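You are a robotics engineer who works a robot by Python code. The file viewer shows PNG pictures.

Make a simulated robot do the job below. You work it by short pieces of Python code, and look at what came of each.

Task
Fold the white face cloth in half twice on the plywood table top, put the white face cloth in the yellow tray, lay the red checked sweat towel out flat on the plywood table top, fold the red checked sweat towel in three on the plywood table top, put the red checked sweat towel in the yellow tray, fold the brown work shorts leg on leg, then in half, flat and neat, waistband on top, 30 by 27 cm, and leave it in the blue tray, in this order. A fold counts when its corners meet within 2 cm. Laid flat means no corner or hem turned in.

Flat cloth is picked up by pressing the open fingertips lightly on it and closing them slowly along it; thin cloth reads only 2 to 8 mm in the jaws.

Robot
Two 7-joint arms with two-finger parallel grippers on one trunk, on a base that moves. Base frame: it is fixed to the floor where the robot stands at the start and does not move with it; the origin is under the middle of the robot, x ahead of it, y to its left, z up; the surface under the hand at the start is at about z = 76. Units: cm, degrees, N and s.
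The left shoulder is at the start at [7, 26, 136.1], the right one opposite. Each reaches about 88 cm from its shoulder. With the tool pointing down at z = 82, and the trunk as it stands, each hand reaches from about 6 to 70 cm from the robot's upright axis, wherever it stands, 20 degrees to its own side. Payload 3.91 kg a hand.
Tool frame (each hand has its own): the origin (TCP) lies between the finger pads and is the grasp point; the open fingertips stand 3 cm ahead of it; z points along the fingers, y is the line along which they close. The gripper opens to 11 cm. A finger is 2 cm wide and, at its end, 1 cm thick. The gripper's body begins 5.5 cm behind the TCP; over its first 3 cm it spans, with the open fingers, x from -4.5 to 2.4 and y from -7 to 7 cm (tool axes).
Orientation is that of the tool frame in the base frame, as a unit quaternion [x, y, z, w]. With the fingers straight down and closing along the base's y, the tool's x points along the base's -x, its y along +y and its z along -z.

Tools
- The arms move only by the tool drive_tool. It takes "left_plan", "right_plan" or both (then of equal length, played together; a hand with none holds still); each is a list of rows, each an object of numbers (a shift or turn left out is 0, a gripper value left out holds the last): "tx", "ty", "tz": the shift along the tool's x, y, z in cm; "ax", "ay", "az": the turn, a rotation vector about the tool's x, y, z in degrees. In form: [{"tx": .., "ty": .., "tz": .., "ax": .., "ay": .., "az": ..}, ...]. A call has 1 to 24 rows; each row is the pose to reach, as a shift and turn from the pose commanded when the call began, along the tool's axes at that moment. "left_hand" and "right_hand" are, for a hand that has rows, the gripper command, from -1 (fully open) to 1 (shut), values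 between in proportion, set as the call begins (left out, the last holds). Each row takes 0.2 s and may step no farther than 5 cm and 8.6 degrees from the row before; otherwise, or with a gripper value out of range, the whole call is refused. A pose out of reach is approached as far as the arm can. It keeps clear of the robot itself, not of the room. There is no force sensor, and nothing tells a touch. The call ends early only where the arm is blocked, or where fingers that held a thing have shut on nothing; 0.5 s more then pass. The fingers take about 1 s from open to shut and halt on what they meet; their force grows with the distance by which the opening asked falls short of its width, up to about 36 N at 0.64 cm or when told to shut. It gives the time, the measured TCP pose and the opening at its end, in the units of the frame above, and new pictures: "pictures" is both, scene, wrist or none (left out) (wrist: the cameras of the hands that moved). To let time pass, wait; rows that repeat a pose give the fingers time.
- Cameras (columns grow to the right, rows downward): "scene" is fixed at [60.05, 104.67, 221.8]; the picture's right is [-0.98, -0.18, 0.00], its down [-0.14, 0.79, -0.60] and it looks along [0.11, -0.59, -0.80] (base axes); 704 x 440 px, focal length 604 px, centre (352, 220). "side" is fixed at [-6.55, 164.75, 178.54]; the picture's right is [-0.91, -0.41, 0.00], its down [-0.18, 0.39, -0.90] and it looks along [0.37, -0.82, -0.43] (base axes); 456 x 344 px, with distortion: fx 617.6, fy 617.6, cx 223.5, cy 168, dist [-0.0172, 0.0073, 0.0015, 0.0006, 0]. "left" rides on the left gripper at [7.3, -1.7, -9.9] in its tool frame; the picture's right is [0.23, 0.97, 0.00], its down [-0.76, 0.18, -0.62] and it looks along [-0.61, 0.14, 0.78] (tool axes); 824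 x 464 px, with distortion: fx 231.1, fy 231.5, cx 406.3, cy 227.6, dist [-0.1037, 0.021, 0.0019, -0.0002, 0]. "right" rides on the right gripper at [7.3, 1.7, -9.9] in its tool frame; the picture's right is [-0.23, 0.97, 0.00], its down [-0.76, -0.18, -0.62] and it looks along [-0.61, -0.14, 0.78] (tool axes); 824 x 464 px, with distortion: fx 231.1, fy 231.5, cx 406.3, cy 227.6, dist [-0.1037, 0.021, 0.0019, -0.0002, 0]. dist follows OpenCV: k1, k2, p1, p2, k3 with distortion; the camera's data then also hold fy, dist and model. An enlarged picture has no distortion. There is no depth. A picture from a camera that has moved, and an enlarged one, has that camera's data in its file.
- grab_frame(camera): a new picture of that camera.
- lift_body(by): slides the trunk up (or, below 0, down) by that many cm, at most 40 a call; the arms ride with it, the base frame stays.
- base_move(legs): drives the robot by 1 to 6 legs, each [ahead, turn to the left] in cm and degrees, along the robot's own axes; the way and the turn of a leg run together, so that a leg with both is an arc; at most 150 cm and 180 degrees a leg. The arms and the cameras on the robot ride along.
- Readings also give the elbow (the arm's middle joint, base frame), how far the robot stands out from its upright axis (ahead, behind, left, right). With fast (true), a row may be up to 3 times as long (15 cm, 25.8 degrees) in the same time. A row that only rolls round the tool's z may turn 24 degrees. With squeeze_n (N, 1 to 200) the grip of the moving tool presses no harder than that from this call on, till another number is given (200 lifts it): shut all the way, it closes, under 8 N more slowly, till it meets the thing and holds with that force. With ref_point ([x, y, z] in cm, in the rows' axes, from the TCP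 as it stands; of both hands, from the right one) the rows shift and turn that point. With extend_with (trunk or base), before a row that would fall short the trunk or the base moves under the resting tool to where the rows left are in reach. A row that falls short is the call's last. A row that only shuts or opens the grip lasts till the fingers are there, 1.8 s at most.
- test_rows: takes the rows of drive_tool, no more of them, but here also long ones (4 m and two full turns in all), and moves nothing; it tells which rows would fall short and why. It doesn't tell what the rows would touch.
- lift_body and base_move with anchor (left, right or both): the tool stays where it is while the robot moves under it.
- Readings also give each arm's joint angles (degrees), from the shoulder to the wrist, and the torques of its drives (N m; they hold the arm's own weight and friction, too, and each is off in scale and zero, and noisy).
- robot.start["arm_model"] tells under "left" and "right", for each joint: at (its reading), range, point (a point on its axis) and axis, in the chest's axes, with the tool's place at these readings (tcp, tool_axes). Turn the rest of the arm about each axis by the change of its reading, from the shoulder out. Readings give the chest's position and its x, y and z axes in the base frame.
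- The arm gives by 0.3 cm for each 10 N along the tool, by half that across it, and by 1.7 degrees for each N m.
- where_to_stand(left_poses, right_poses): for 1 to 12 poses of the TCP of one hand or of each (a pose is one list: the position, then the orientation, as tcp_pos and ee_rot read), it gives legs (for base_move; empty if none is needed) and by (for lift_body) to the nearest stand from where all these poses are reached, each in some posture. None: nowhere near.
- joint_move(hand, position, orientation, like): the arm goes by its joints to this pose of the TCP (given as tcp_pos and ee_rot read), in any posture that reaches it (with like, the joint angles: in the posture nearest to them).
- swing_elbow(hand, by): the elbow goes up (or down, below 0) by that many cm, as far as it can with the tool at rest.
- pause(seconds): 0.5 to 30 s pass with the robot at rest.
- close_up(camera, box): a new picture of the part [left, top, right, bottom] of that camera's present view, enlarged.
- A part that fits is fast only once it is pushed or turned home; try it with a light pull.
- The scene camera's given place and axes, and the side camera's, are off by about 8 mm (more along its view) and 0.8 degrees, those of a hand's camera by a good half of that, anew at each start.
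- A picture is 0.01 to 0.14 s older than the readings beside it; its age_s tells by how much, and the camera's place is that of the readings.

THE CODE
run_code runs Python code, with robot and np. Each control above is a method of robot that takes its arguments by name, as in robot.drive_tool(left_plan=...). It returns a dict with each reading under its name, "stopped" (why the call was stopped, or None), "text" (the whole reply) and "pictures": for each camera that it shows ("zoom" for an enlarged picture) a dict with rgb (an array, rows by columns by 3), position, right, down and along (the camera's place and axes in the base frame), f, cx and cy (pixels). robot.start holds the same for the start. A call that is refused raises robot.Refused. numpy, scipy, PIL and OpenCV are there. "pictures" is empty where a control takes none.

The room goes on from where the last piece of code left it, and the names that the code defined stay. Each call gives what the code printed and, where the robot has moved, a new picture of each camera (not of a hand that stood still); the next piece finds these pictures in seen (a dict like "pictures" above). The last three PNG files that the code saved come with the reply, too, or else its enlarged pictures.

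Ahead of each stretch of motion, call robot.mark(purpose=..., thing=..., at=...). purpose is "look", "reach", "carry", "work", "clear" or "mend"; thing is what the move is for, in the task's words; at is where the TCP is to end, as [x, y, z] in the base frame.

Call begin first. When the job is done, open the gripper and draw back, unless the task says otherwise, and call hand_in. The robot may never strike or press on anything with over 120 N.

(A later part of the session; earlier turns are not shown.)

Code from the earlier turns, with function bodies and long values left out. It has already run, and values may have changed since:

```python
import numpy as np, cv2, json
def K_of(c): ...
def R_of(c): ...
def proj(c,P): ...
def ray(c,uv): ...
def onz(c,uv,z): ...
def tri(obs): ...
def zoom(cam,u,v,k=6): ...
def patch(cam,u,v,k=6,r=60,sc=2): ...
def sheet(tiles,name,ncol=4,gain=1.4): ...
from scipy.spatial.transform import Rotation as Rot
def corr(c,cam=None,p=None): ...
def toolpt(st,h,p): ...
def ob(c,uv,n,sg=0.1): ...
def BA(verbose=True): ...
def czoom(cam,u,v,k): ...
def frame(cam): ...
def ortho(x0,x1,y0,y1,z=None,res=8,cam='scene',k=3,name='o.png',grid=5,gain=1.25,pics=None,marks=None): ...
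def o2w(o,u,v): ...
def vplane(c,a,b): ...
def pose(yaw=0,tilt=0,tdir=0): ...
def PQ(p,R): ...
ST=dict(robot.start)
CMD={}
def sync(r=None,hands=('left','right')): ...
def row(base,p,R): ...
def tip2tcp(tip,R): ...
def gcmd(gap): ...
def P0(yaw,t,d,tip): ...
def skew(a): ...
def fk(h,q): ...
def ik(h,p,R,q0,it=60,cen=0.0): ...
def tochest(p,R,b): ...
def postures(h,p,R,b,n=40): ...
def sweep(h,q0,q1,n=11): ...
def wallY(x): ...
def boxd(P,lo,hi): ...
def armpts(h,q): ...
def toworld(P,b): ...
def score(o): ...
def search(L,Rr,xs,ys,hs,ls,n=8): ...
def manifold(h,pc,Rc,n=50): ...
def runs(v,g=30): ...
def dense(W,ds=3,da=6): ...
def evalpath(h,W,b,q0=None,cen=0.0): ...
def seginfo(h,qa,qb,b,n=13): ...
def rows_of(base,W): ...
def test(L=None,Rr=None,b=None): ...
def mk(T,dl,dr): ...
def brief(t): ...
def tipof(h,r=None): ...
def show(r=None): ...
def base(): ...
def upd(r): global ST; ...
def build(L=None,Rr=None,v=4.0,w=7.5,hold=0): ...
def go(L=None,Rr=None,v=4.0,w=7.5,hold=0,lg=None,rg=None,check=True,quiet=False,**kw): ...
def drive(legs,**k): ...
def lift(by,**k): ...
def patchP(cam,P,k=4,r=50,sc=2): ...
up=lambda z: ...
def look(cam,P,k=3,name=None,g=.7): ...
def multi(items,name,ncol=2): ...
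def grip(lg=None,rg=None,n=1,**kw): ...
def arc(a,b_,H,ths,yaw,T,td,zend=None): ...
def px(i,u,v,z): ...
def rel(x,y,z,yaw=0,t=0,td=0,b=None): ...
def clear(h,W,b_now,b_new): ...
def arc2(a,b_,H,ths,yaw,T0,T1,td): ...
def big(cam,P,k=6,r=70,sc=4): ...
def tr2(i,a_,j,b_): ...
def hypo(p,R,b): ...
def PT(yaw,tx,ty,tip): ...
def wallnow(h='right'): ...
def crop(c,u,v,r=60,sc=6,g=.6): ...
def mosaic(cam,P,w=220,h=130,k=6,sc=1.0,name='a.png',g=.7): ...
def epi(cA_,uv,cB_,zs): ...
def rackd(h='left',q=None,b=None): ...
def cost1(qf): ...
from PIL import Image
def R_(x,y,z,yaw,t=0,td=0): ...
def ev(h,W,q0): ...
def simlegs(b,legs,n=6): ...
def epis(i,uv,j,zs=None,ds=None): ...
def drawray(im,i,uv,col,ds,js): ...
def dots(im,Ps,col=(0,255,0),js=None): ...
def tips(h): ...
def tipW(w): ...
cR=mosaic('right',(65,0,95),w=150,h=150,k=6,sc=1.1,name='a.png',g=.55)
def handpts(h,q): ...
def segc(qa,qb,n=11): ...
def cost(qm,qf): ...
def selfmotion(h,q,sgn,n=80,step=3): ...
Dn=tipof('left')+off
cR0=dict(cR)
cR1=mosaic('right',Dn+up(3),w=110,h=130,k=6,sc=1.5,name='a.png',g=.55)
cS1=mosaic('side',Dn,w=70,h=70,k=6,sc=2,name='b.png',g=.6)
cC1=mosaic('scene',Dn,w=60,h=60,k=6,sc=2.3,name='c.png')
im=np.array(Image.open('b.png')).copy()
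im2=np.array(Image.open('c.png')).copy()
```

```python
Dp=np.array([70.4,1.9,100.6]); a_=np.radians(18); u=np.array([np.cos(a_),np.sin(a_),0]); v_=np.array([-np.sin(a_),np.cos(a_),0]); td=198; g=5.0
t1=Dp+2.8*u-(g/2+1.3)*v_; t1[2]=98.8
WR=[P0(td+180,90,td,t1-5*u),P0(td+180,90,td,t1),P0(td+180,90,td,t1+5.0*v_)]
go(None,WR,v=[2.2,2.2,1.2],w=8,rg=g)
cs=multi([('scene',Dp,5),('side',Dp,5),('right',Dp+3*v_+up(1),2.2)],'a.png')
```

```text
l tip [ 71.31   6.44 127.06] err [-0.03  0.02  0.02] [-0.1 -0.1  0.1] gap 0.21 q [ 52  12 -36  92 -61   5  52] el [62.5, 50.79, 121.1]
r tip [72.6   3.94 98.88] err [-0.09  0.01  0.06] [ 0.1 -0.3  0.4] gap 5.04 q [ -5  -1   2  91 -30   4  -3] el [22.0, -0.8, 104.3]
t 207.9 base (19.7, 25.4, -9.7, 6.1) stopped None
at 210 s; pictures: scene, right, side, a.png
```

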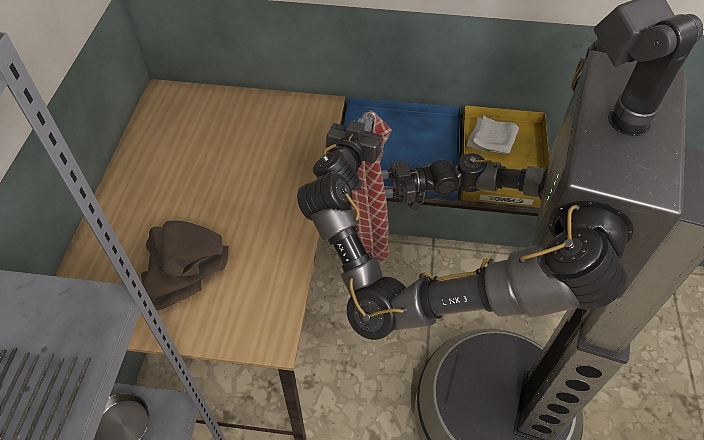

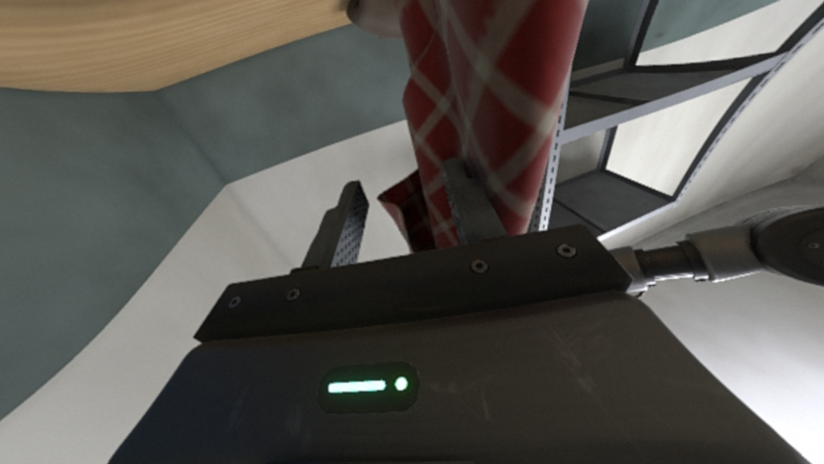

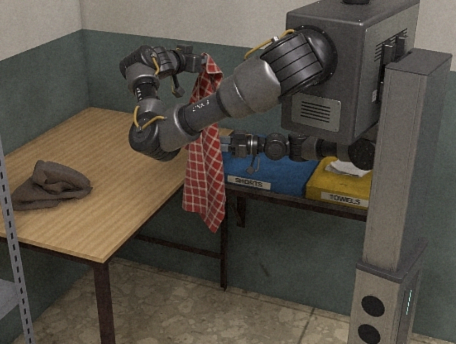

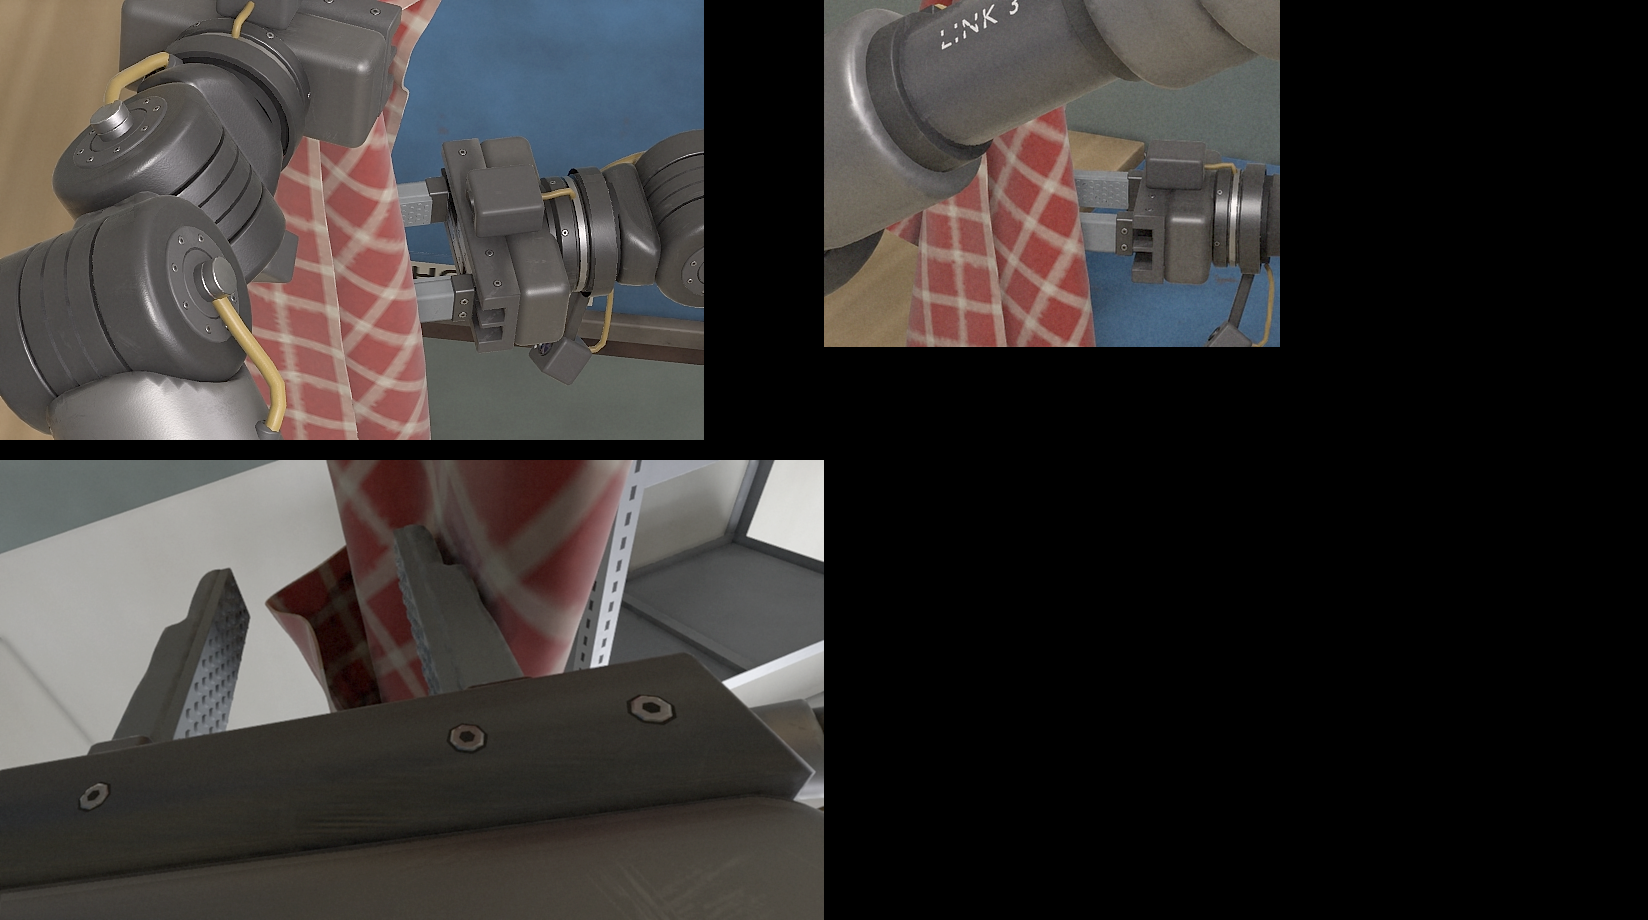

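```python
cR2=mosaic('right',(73,3.5,100.5),w=150,h=110,k=6,sc=1.5,name='a.png',g=.5)
def intool(h,P): return Rot.from_quat(ST[h+'_ee_rot']).inv().apply(np.array(P)-tipof(h))
print(np.linalg.norm(Dp-tipof('left')), cR2['position'])
```

```text
26.859863334561787 [59.96  1.46 92.05]
at 210 s; pictures: a.png
```

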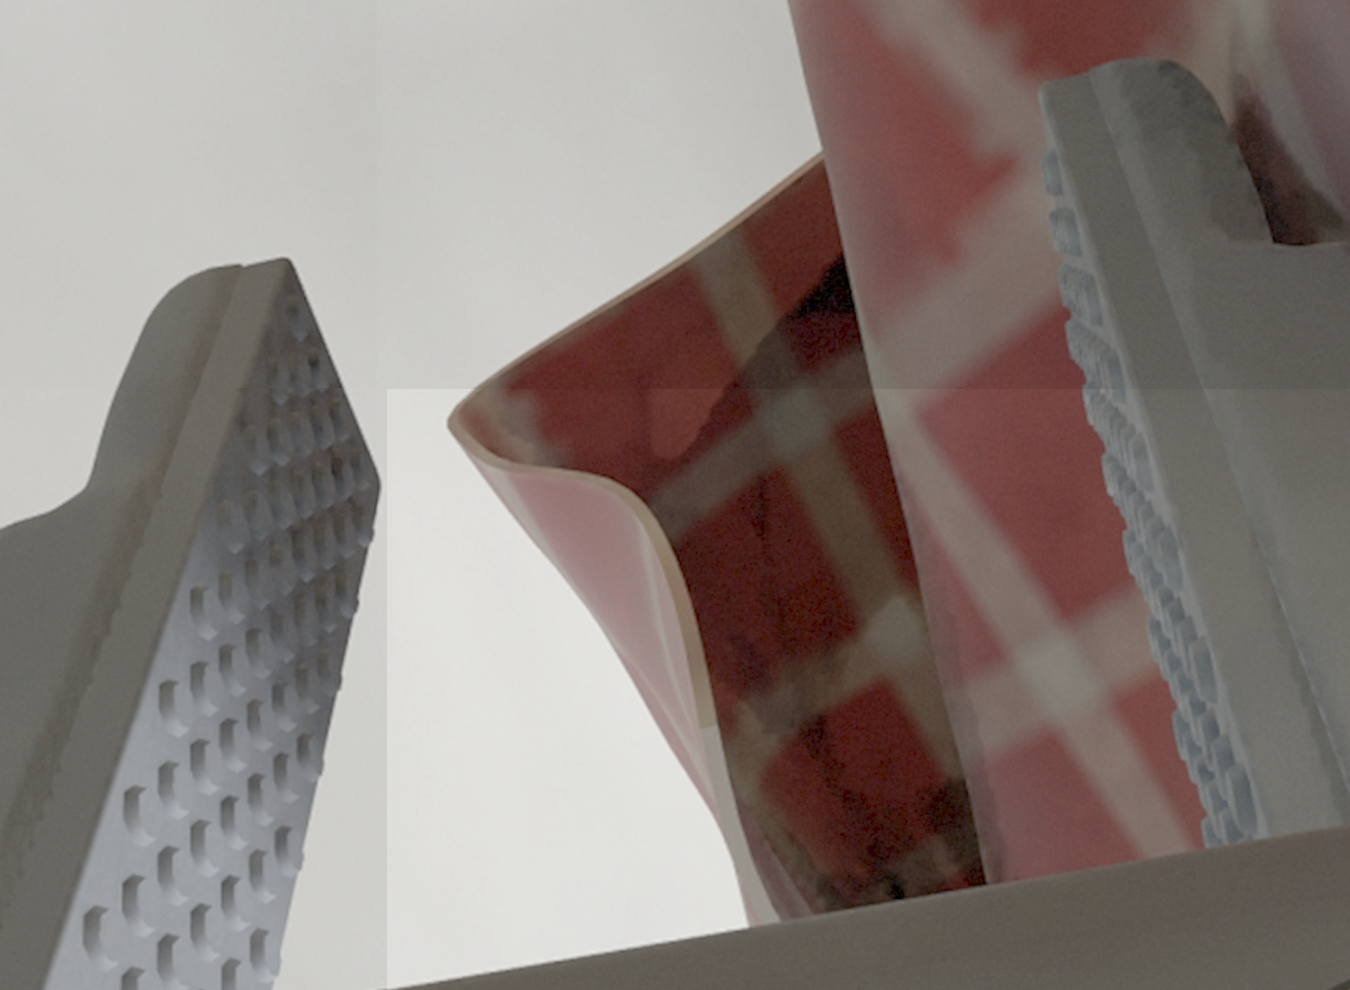

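```python
for nm,uv,z in (('D',(708,727),100.45),('r1',(640,500),100.9),('apex',(448,425),102.2),('tube sil',(890,430),100.6),('tube sil',(960,750),102.5),('tube cross',(1050,670),101.5)):
    P=onz(cR2,uv,z); print(nm,np.round(P,1),intool('right',P).round(1))
```

```text
D [ 70.2   2.8 100.4] [-1.6 -0.3 -2.6]
r1 [ 73.7   3.3 100.9] [-2.  -0.9  0.9]
apex [ 78.3   2.3 102.2] [-3.3 -3.3  5. ]
tube sil [ 72.9   5.2 100.6] [-1.7  1.1  0.7]
tube sil [ 71.4   4.8 102.5] [-3.6  1.2 -0.9]
tube cross [ 70.7   5.3 101.5] [-2.6  1.9 -1.4]
at 210 s; pictures: none, as the robot has not moved
```

```python
t2=t1+5.0*v_+up(3.3)-0.3*v_
go(None,[P0(td+180,90,td,t2)],v=1.1,quiet=True)
cR2=mosaic('right',t2,w=170,h=120,k=6,sc=1.2,name='a.png',g=.5)
```

```text
at 213 s; pictures: scene, right, side, a.png
```

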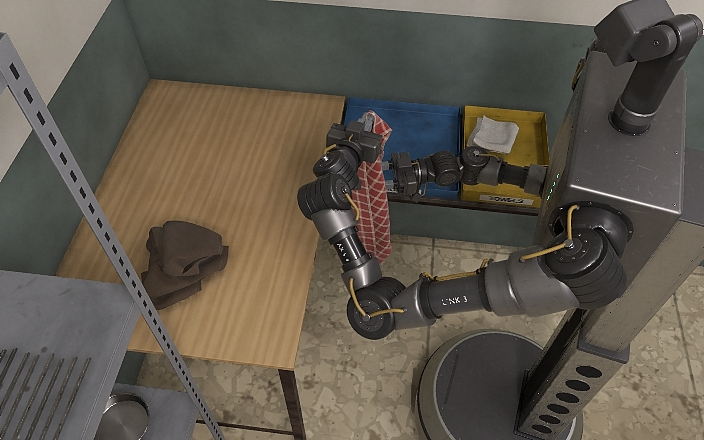

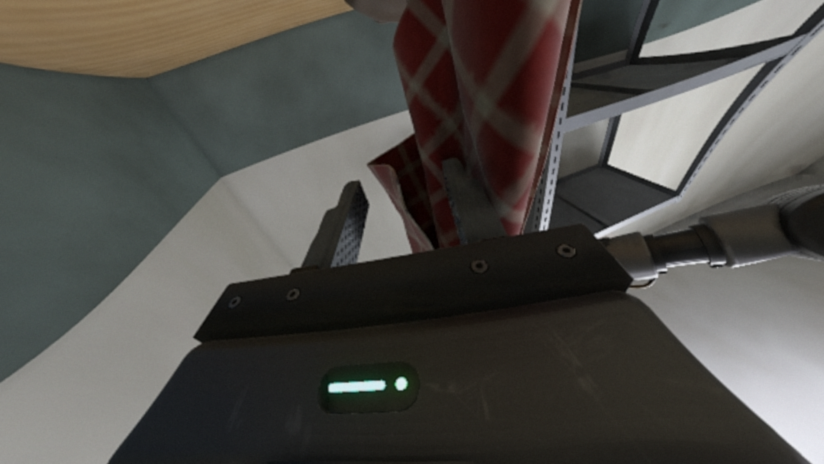

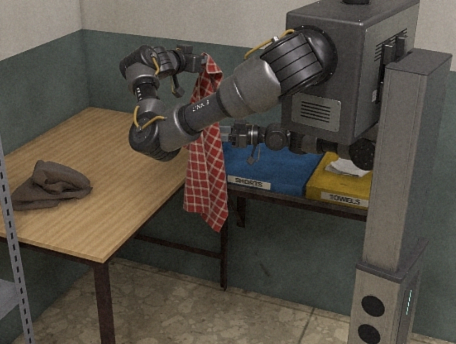

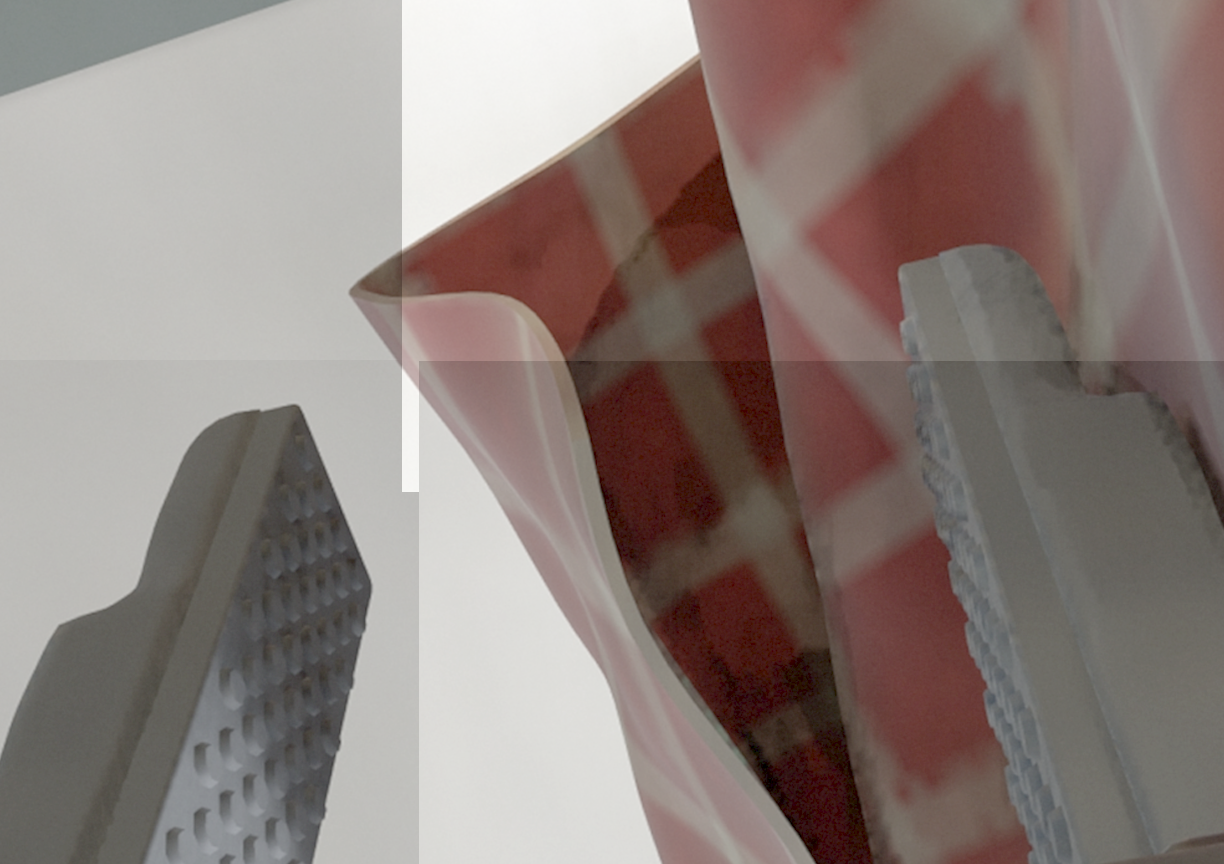

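```python
P=onz(cR2,(580,432),100.45); print(P.round(1),intool('right',P).round(1))
grip(rg=0,squeeze_n=25)
cR3=mosaic('right',t2,w=170,h=120,k=6,sc=1.0,name='a.png',g=.5)
```

```text
[ 69.8   2.8 100.4] [ 1.6  0.1 -2.9]
l tip [ 71.32   6.42 127.06] err [-0.02  0.    0.02] [-0.1 -0.1  0.1] gap 0.21 q [ 52  12 -36  92 -61   5  52] el [62.5, 50.79, 121.1]
r tip [ 72.71   3.61 102.13] err [-0.07 -0.03  0.02] [ 0.  -0.2  0.4] gap 0.21 q [ -6  -1   2  97 -31  -2   0] el [21.7, -0.9, 104.3]
t 215.1 base (19.8, 25.4, -9.7, 6.1) stopped None
at 215 s; pictures: scene, right, side, a.png
```

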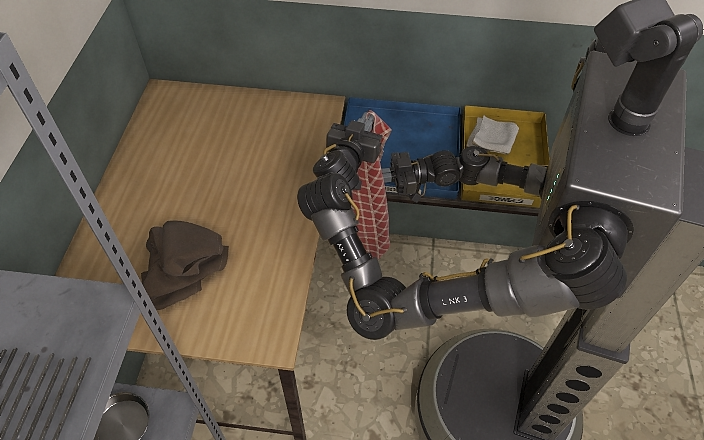

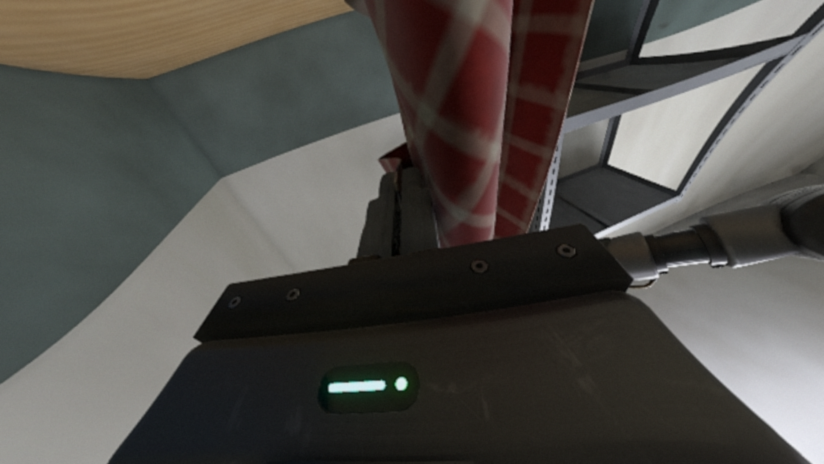

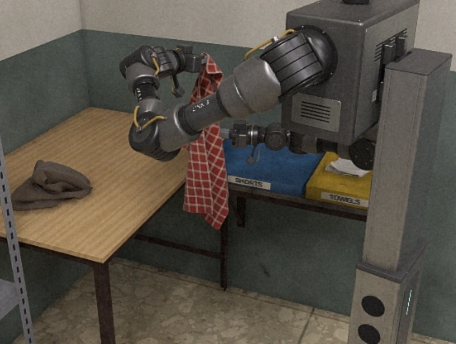

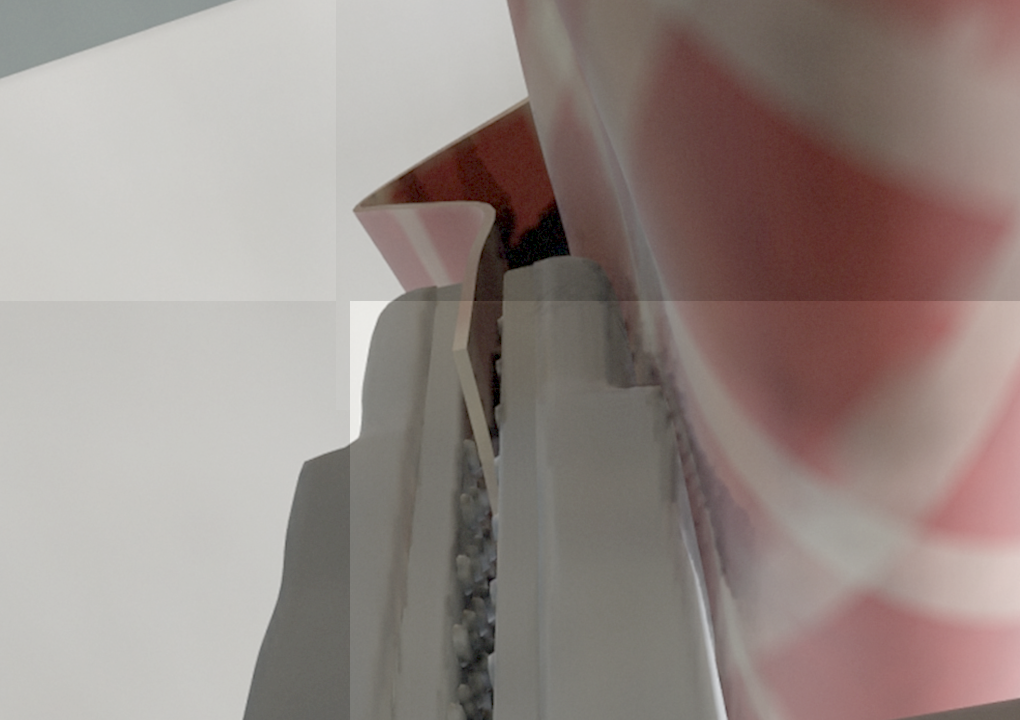

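```python
b=base()
WR=[P0(50,62,205,(66,-3,103)),rel(44,-21.8,104,90,25,180)]
WL=[rel(49,-1,117,285,80,90),rel(44,2.8,100,345,75,90)]
for h,W in(('left',WL),('right',WR)):
    o=evalpath(h,[CMD[h]]+W,b,q0=ST[h+'_joint angles']); print(h,score(o),o[-1]['q'].round(),o[-1]['el'].round())
D_=build(WL,WR,3,7.5); print([round(float(np.linalg.norm(tipW(a)-tipW(c))),1) for a,c in zip(D_['left'],D_['right'])])
print([w[1].apply([0,0,1]).round(1).tolist() for w in D_['right'][::3]])
```

```text
left (0.0, 18, 68, 19) [ 21.  24. -30.  87. -66.  11.  91.] [ 48.  61. 110.]
right (0.0, 0, 24, 11) [  83.   30. -110.  134.  -84.  -44.  106.] [ 53. -23. 137.]
[23.7, 22.7, 22.2, 22.4, 23.2, 23.5, 22.9, 22.5, 22.3, 22.4, 22.7, 23.2, 24.0, 24.9]
[[0.9, 0.3, -0.1], [0.9, 0.4, -0.3], [0.7, 0.3, -0.6], [0.6, 0.2, -0.8], [0.5, 0.0, -0.9]]
at 215 s; pictures: none, as the robot has not moved
```

```python
for t_,x_,z_ in ((50,44,103),(55,44,103),(45,46,101)):
  WR=[P0(45,75,188,(67,-3,102.5)),rel(x_,-21.8,z_,90,t_,180)]
  WL=[rel(49,-1,117,285,80,90),rel(x_,2.8,z_-4,345,75,90)]
  for h,W in(('left',WL),('right',WR)):
    o=evalpath(h,[CMD[h]]+W,b,q0=ST[h+'_joint angles']); print(h,score(o),o[-1]['q'].round(),o[-1]['el'].round())
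  D_=build(WL,WR,3,7.5); print([round(float(np.linalg.norm(tipW(a)-tipW(c))),1) for a,c in zip(D_['left'],D_['right'])])
```

```text
left (0.0, 19, 68, 19) [ 21.  23. -31.  85. -65.  12.  89.] [ 48.  61. 110.]
right (0.0, 0, 46, 4) [ -17.  -23.    2.  135.   16.  -66. -126.] [ 17.  14. 108.]
[23.8, 22.9, 22.5, 22.7, 23.4, 23.7, 23.0, 22.6, 22.4, 22.4, 22.7, 23.2, 24.0, 24.9]
left (0.0, 19, 68, 19) [ 21.  23. -31.  85. -65.  12.  89.] [ 48.  61. 110.]
right (0.0, 5, 46, 5) [ -21.  -18.    2.  134.    4.  -58. -111.] [ 14.  12. 107.]
[23.8, 22.9, 22.5, 22.7, 23.4, 23.7, 23.0, 22.6, 22.4, 22.4, 22.7, 23.2, 24.0, 24.9]
left (0.0, 18, 68, 18) [ 24.  22. -33.  75. -66.  14.  84.] [ 50.  59. 111.]
right (0.0, 0, 46, 5) [  -9.  -23.   -1.  130.   42.  -69. -149.] [ 22.  14. 107.]
[23.8, 22.9, 22.5, 22.7, 23.4, 23.7, 23.0, 22.6, 22.3, 22.4, 22.7, 23.2, 23.9, 24.9]
at 215 s; pictures: none, as the robot has not moved
```

```python
WR=[P0(45,75,188,(68,-3,102.5)),rel(47,-21.8,104,90,55,180)]
WL=[rel(50,-1,117,285,80,90),rel(47,2.8,100,345,75,90)]
robot.mark(purpose='work',thing='red checked sweat towel',at=list(WR[-1][0]))
go(WL,WR,v=3,w=7.5)
mid=(tipof('left')+tipof('right'))/2
cs=multi([('scene',mid-up(8),3),('side',mid-up(15),2.2),('left',mid-up(2),1.3),('right',mid-up(4),1.)],'a.png')
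```

```text
l tip [66.54 20.08 99.97] err [-0.06 -0.17 -0.03] [0.2 0.  0.1] gap 0.21 q [ 25  22 -32  80 -67  13  89] el [50.6, 59.6, 111.2]
r tip [ 62.36  -4.14 104.01] err [-0.09 -0.15  0.02] [0.1 0.1 0.2] gap 0.21 q [ -14   -5  -14  133   31  -61 -117] el [17.1, 3.3, 104.9]
t 219.3 base (19.7, 25.2, -9.7, 6.1) stopped None
at 222 s; pictures: scene, right, left, side, a.png
```

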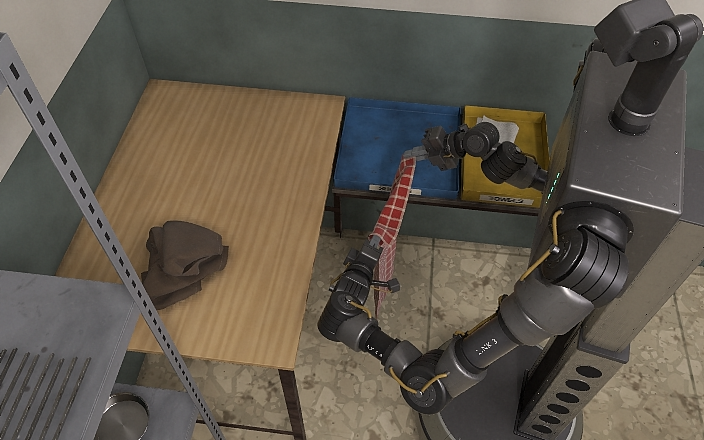

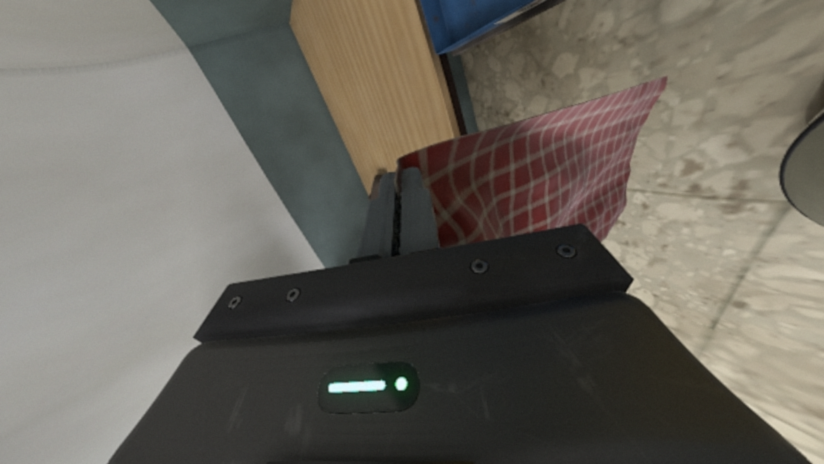

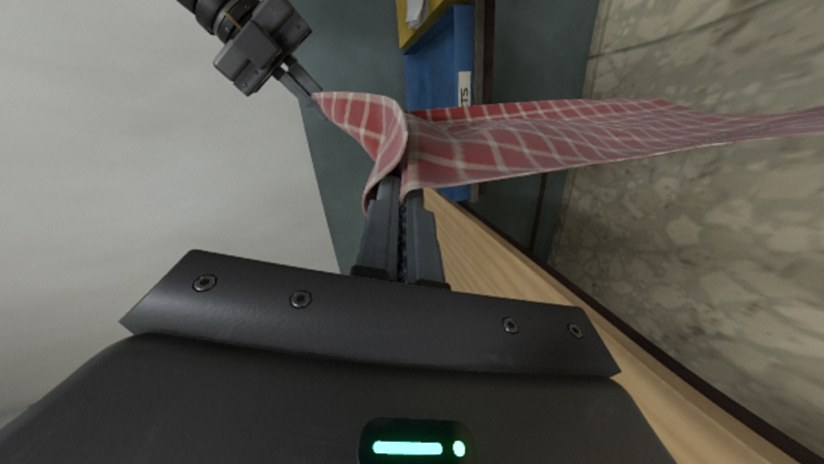

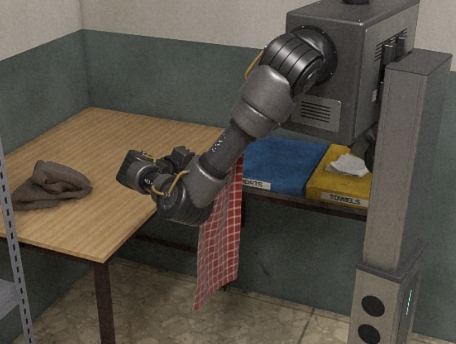

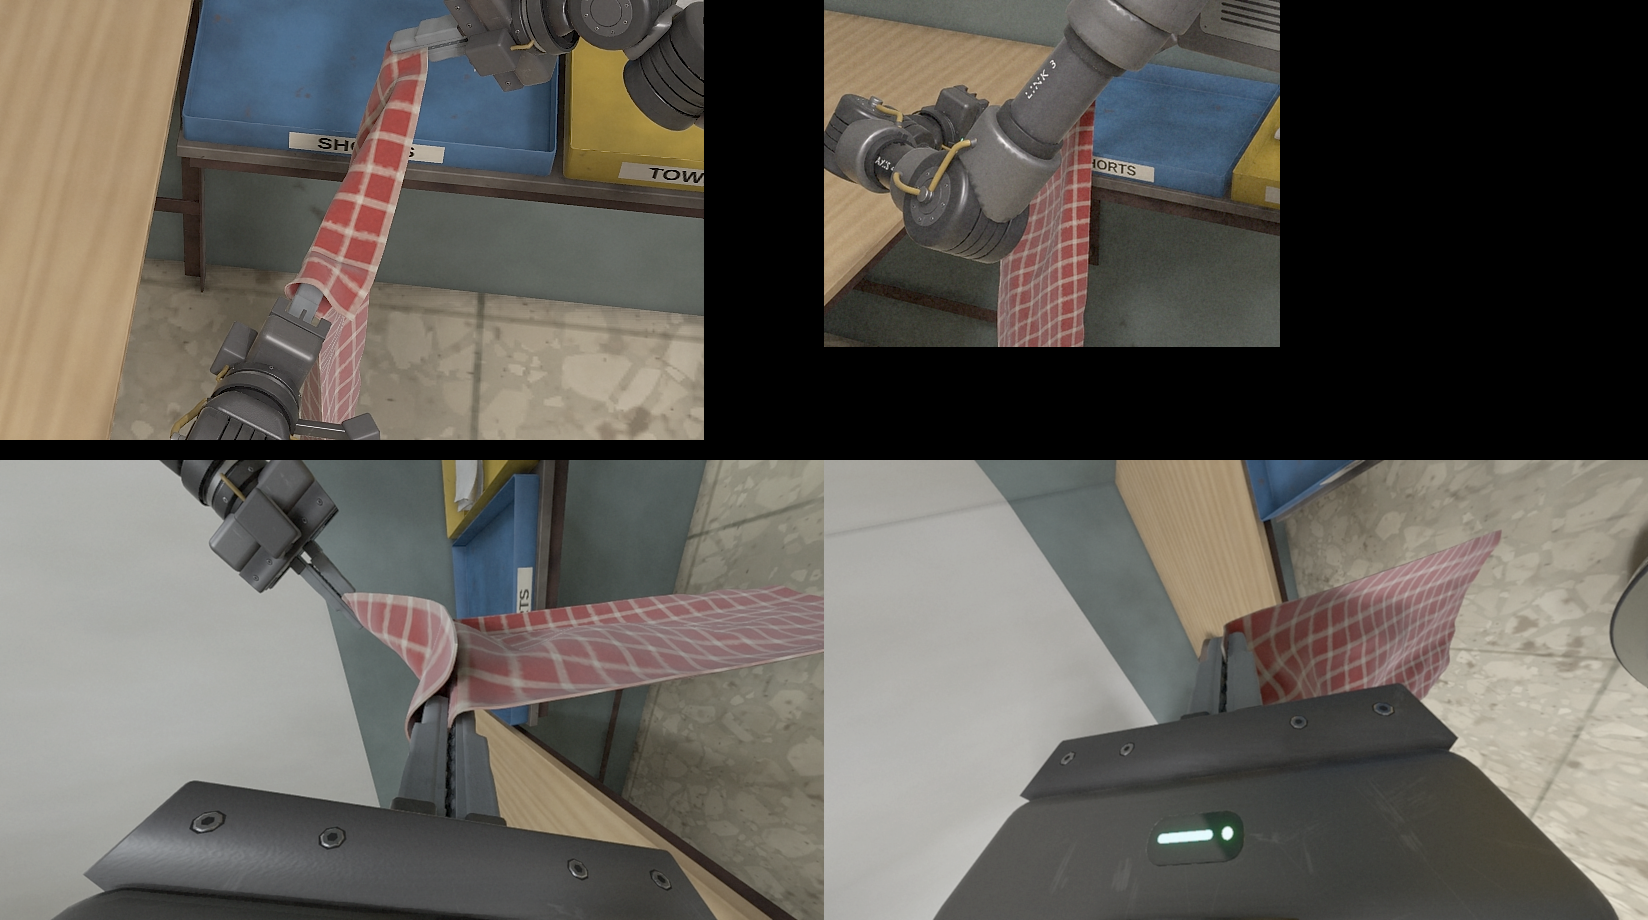

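```python
cs=multi([('side',(63,8,52),4),('scene',(64,8,55),4),('right',(62,5,52),4),('scene',(65,19,101),6),('left',(65,19,101),3),('left',(60,-5,52),3)],'a.png')
def selfrange(h,q,b):
    s=selfmotion(h,q,-1,n=60,step=4)[::-1]+selfmotion(h,q,1,n=60,step=4)[1:]
    return [(x.round().astype(int).tolist(),fk(h,x)[3][3].round().tolist()) for x in s[::max(1,len(s)//6)]+[s[-1]]]
for x,z,t,tdd in ((40,97,50,90),(40,97,50,110),(54,81,45,90),(54,81,45,110)):
    w=rel(x,2.8,z,270+tdd,t,tdd); o=evalpath('left',[CMD['left'],w],b,q0=ST['left_joint angles']); print(x,z,t,tdd,score(o),o[-1]['q'].round())
    for s in selfrange('left',o[-1]['q'],b): print('    ',s)
```

```text
40 97 50 90 (0.0, 11, 81, 18) [ 22.  24. -35. 103. -73. -18. 123.]
     ([82, 23, -145, 108, 14, -5, 154], [42.0, 39.0, -7.0])
     ([73, 31, -127, 108, -3, -4, 148], [39.0, 44.0, -11.0])
     ([62, 36, -107, 108, -18, -5, 143], [35.0, 46.0, -16.0])
     ([50, 37, -87, 107, -32, -7, 137], [32.0, 46.0, -20.0])
     ([38, 35, -67, 106, -47, -10, 132], [28.0, 45.0, -25.0])
     ([27, 30, -48, 105, -62, -14, 127], [25.0, 43.0, -29.0])
     ([20, 21, -30, 103, -77, -20, 122], [22.0, 38.0, -33.0])
     ([18, 18, -25, 102, -82, -22, 121], [21.0, 36.0, -34.0])
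40 97 50 110 (0.0, 17, 81, 18) [  9.  22. -30. 114. -61. -34. 129.]
     ([78, 23, -147, 116, 24, -28, 159], [41.0, 39.0, -10.0])
     ([67, 33, -125, 116, 7, -27, 152], [37.0, 45.0, -15.0])
     ([53, 38, -103, 116, -9, -27, 147], [32.0, 47.0, -20.0])
     ([37, 39, -79, 116, -24, -28, 142], [27.0, 47.0, -25.0])
     ([23, 34, -57, 115, -40, -30, 136], [21.0, 45.0, -29.0])
     ([12, 25, -35, 114, -57, -33, 131], [17.0, 41.0, -34.0])
     ([5, 12, -15, 113, -76, -38, 126], [13.0, 33.0, -37.0])
     ([3, 7, -8, 112, -83, -41, 124], [12.0, 30.0, -37.0])
54 81 45 90 (0.0, 13, 78, 15) [ 48.   1. -60.  15. -56.  13.  81.]
     ([61, 6, -147, 43, 19, 29, 169], [39.0, 28.0, -21.0])
     ([59, 9, -131, 45, 2, 30, 153], [38.0, 30.0, -21.0])
     ([55, 11, -115, 44, -14, 29, 137], [37.0, 30.0, -22.0])
     ([52, 10, -98, 41, -29, 26, 121], [36.0, 30.0, -24.0])
     ([48, 8, -82, 34, -42, 21, 106], [36.0, 28.0, -25.0])
     ([47, 5, -66, 24, -53, 15, 90], [35.0, 26.0, -25.0])
     ([49, -2, -63, 7, -57, 18, 79], [37.0, 22.0, -23.0])
     ([51, -4, -70, 2, -55, 25, 82], [37.0, 20.0, -23.0])
54 81 45 110 (0.0, 17, 78, 14) [ 27.  10. -37.  54. -46. -15.  96.]
     ([61, 11, -139, 61, 14, 4, 171], [39.0, 31.0, -20.0])
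     ([52, 18, -109, 61, -7, 5, 148], [35.0, 35.0, -24.0])
     ([41, 18, -79, 59, -26, 1, 126], [31.0, 35.0, -28.0])
     ([30, 13, -49, 55, -41, -10, 104], [28.0, 32.0, -31.0])
     ([23, 4, -18, 52, -51, -26, 81], [25.0, 28.0, -34.0])
     ([20, -7, 11, 51, -53, -46, 58], [23.0, 22.0, -34.0])
     ([20, -19, 35, 55, -43, -63, 30], [22.0, 16.0, -33.0])
     ([21, -23, 42, 57, -36, -67, 19], [22.0, 13.0, -33.0])
at 222 s; pictures: a.png
```

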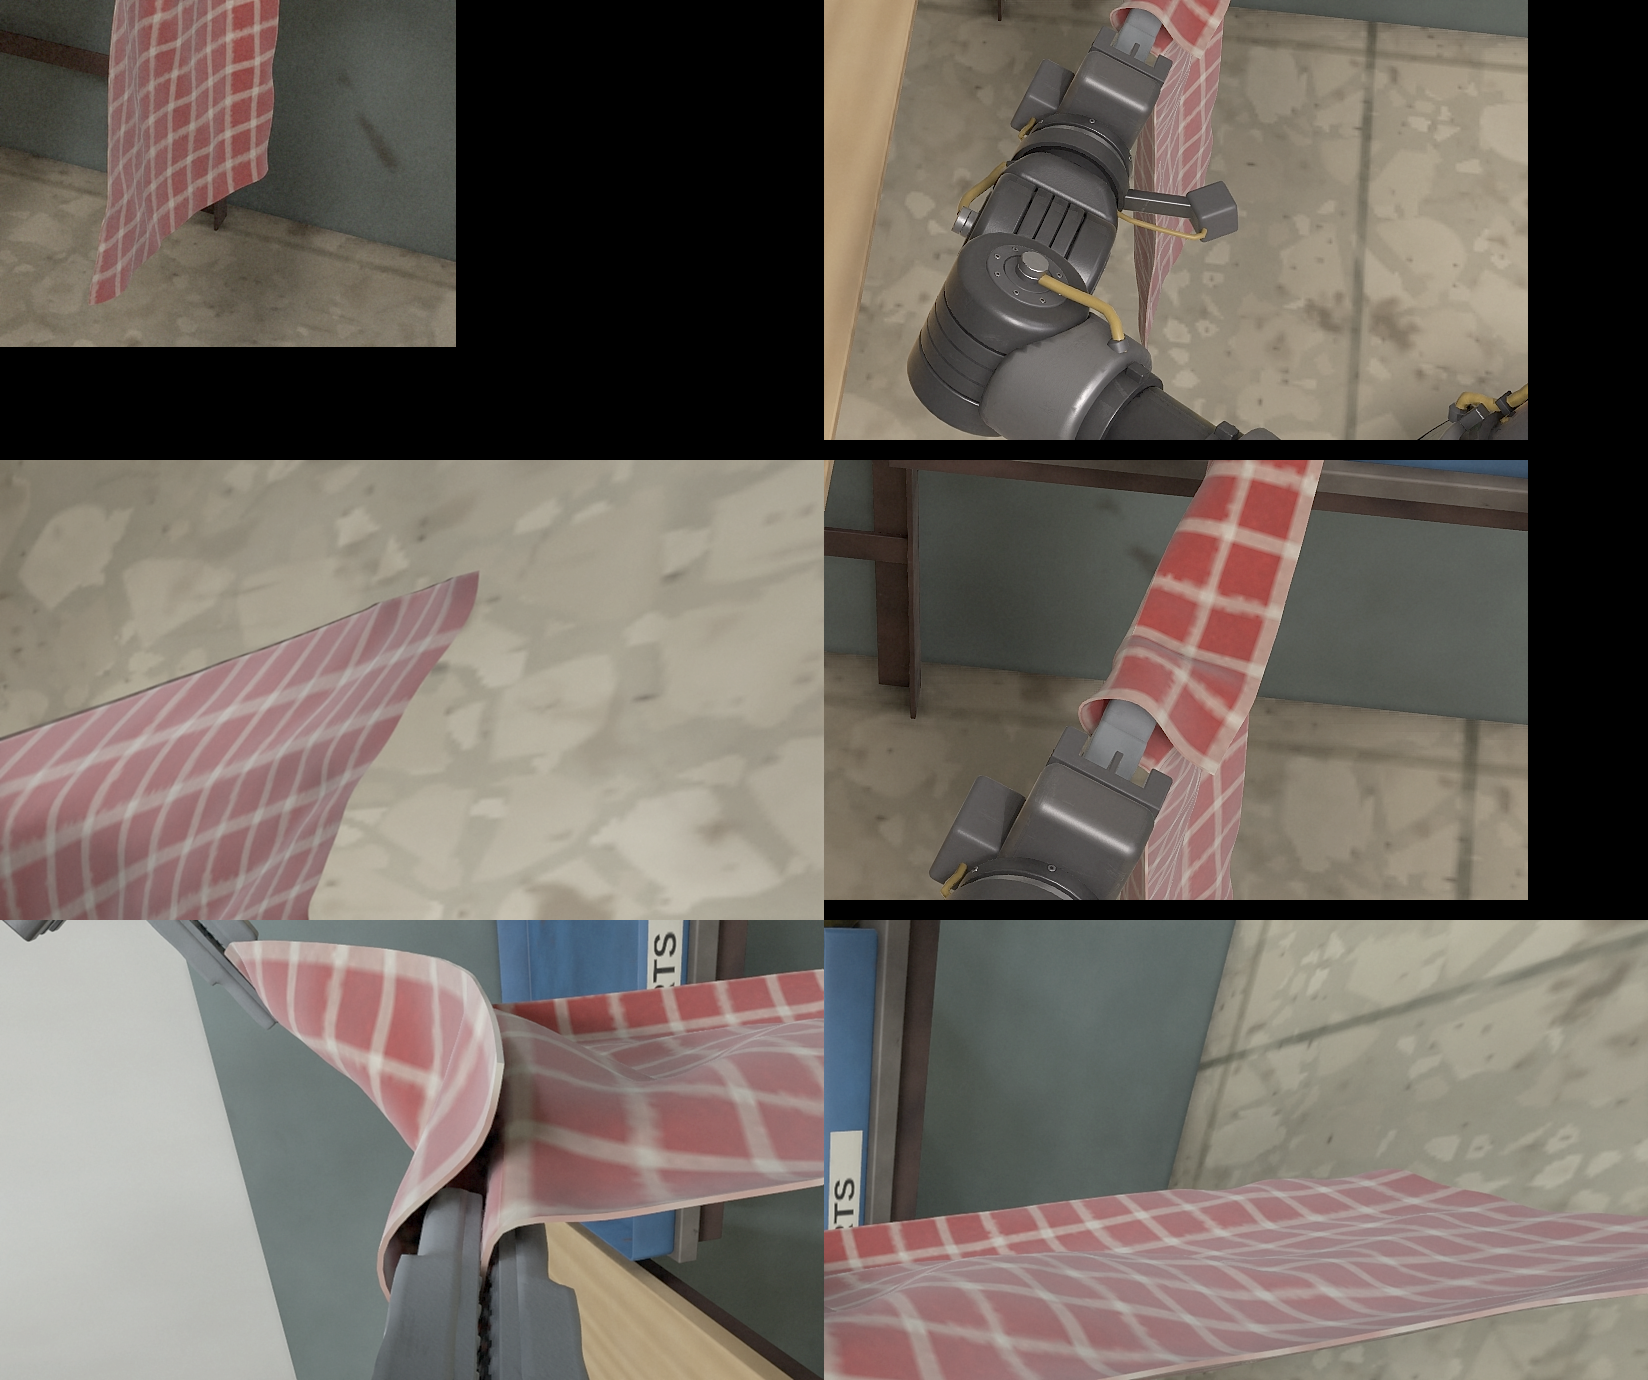

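```python
print('red tail',tr2(0,(267,175),2,(478,572)),tr2(2,(478,572),5,(1408,1170)))
print('white tail',tr2(0,(92,304),1,(1146,348)))
print('E',tr2(3,(1215,773),4,(500,1062)))
print(tipof('left'),tipof('right'))
```

```text
red tail (array([62.33,  1.36, 47.66]), 0.13) (array([62.49,  1.85, 45.51]), 0.41)
white tail (array([67.48, 17.75, 45.69]), 3.56)
E (array([62.75, 22.6 , 99.99]), 0.11)
[66.54 20.08 99.97] [ 62.36  -4.14 104.01]
at 222 s; pictures: none, as the robot has not moved
```

```python
cl=frame('left'); Rn=Rot.from_quat(ST['left_ee_rot']); pn=np.array(ST['left_tcp_pos'])
Ro=Rot.from_quat([0.82,-0.573,0,0.001]); po=np.array([111.93,10.74,118.88]); M=Ro*Rn.inv()
co=dict(cl); co['position']=po+M.apply(cl['position']-pn)
for k in('right','down','along'): co[k]=M.apply(cl[k])
print(co['position'])
for uv in ((320,55),(360,80),(392,105),(398,135),(385,160),(330,190),(285,175),(280,135),(285,75),(297,66)):
    print(uv,[np.round(onz(co,uv,z),1).tolist() for z in (80.5,84)])
o=ortho(95,145,0,50,res=14,name='a.png',k=5)
cS=mosaic('side',(120,24,83),w=120,h=70,k=6,sc=1.5,name='b.png',g=.6)
```

```text
[115.68   4.59 128.16]
(320, 55) [[128.1, 12.5, 80.5], [127.2, 11.9, 84.0]]
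(360, 80) [[120.3, 12.3, 80.5], [120.0, 11.8, 84.0]]
(392, 105) [[113.2, 12.9, 80.5], [113.4, 12.3, 84.0]]
(398, 135) [[109.2, 17.1, 80.5], [109.7, 16.2, 84.0]]
(385, 160) [[108.7, 23.2, 80.5], [109.2, 21.8, 84.0]]
(330, 190) [[115.9, 36.6, 80.5], [115.9, 34.2, 84.0]]
(285, 175) [[126.4, 38.5, 80.5], [125.6, 36.0, 84.0]]
(280, 135) [[130.0, 30.0, 80.5], [128.9, 28.1, 84.0]]
(285, 75) [[132.5, 18.7, 80.5], [131.2, 17.6, 84.0]]
(297, 66) [[131.0, 16.2, 80.5], [129.9, 15.3, 84.0]]
at 222 s; pictures: a.png, b.png
```

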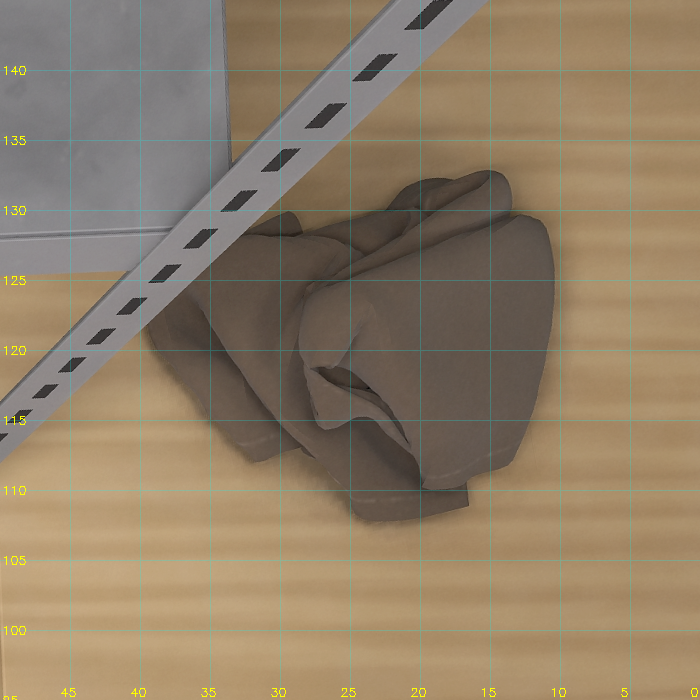

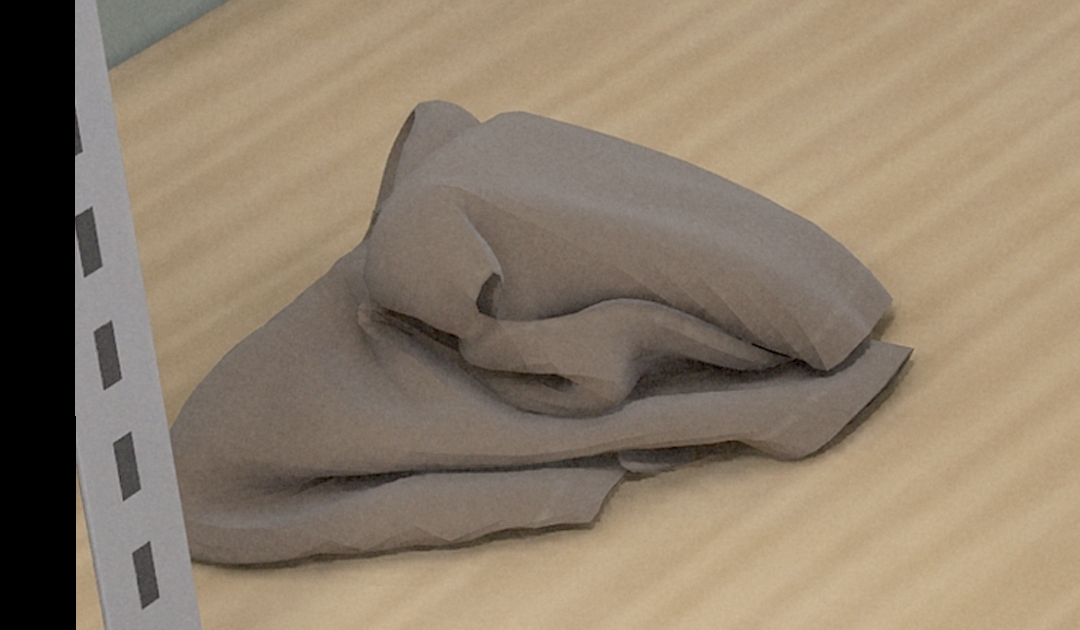

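```python
AL=2.4; e_=np.array([np.cos(np.radians(AL)),np.sin(np.radians(AL)),0]); l_=np.array([-e_[1],e_[0],0]); O=np.array([85.2,-10.5,80.0])
def LP(s,lat,h): return O+s*e_+lat*l_+up(h)
def pair(s,h,tR,tL,azL,stag=90):
    """right tip at (s,h); left 6 cm further along the cloth (stag 90 = below, 0 = behind)"""
    sg=np.radians(stag)
    return (P0(AL+270+azL,tL,AL+azL,LP(s-6*np.cos(sg),12.0,h-6*np.sin(sg))),P0(AL+90,tR,AL+180,LP(s,-13.1,h)))
def along(b,d): return (b[0]+d*np.cos(np.radians(b[2])),b[1]+d*np.sin(np.radians(b[2])),b[2],b[3])
def carry(w,b1,b0):
    p,R=tochest(*w,b1); return toworld(p,b0),Rot.from_euler('z',b0[2],degrees=True)*R
def run(Ws,b,qs,lab=''):
    out=[]
    for i,h in enumerate(('left','right')):
        o=evalpath(h,[w[i] for w in Ws],b,q0=qs[i],cen=0.03); out.append(o[-1]['q'])
        print(lab,h[0],score(o),o[-1]['q'].round().astype(int),'el',o[-1]['el'].round(),'rack',min(rackd('left',x['q'],b) for x in o) if i==0 else '')
    return out
b=base(); qs=[ST['left_joint angles'],ST['right_joint angles']]
b1=along(b,17); b2=along(b,50); print(np.round(b1,1),np.round(b2,1))
S0=pair(-4,57.5,85,85,90)
q1=run([(CMD['left'],CMD['right']),tuple(carry(w,b1,b) for w in S0)],b,qs,'raise')
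S1=[S0,pair(1,52,80,80,95),pair(24,29,62,65,120)]
q2=run(S1,b1,q1,'st1')
q3=run([tuple(carry(w,b1,b2) for w in S1[-1]),S1[-1]],b2,q2,'anch')
S2=[S1[-1],pair(40,13,50,52,115),pair(47,6,42,47,110,45),pair(52,1.2,35,45,110,0)]
q4=run(S2,b2,q3,'st2')
```

```text
[36.5 22.3 -9.7  6.1] [69.  16.8 -9.7  6.1]
raise l (0.0, 16, 67, 16) [ 43   9 -36 117 -53 -21 156] el [ 59.  49. 116.] rack 37.0
raise r (1.2, 0, 15, 9) [  4  97 -20 142  16 -37  -6] el [ 18. -39. 146.] rack 
st1 l (0.0, 16, 61, 14) [ 45  -2 -35  48 -28 -14 111] el [ 75.  39. 117.] rack 29.0
st1 r (0.0, 2, 11, 23) [ 44  33 -37  71 -23 -26 -36] el [ 60. -27. 120.] rack 
anch l (0.0, 21, 54, 12) [ -2   9 -44 118  -7 -45  98] el [ 82.  45. 104.] rack 16.1
anch r (0.0, 9, 11, 23) [-10  60 -27 135   9 -45 -40] el [ 65. -42. 122.] rack 
st2 l (0.0, 18, 60, 12) [ 42  -5 -42  20 -32  -5  96] el [106.  32. 116.] rack 16.2
st2 r (0.8, 2, 11, 17) [  50    1   26    4   -1  -22 -125] el [101. -18. 120.] rack
at 222 s; pictures: none, as the robot has not moved
```

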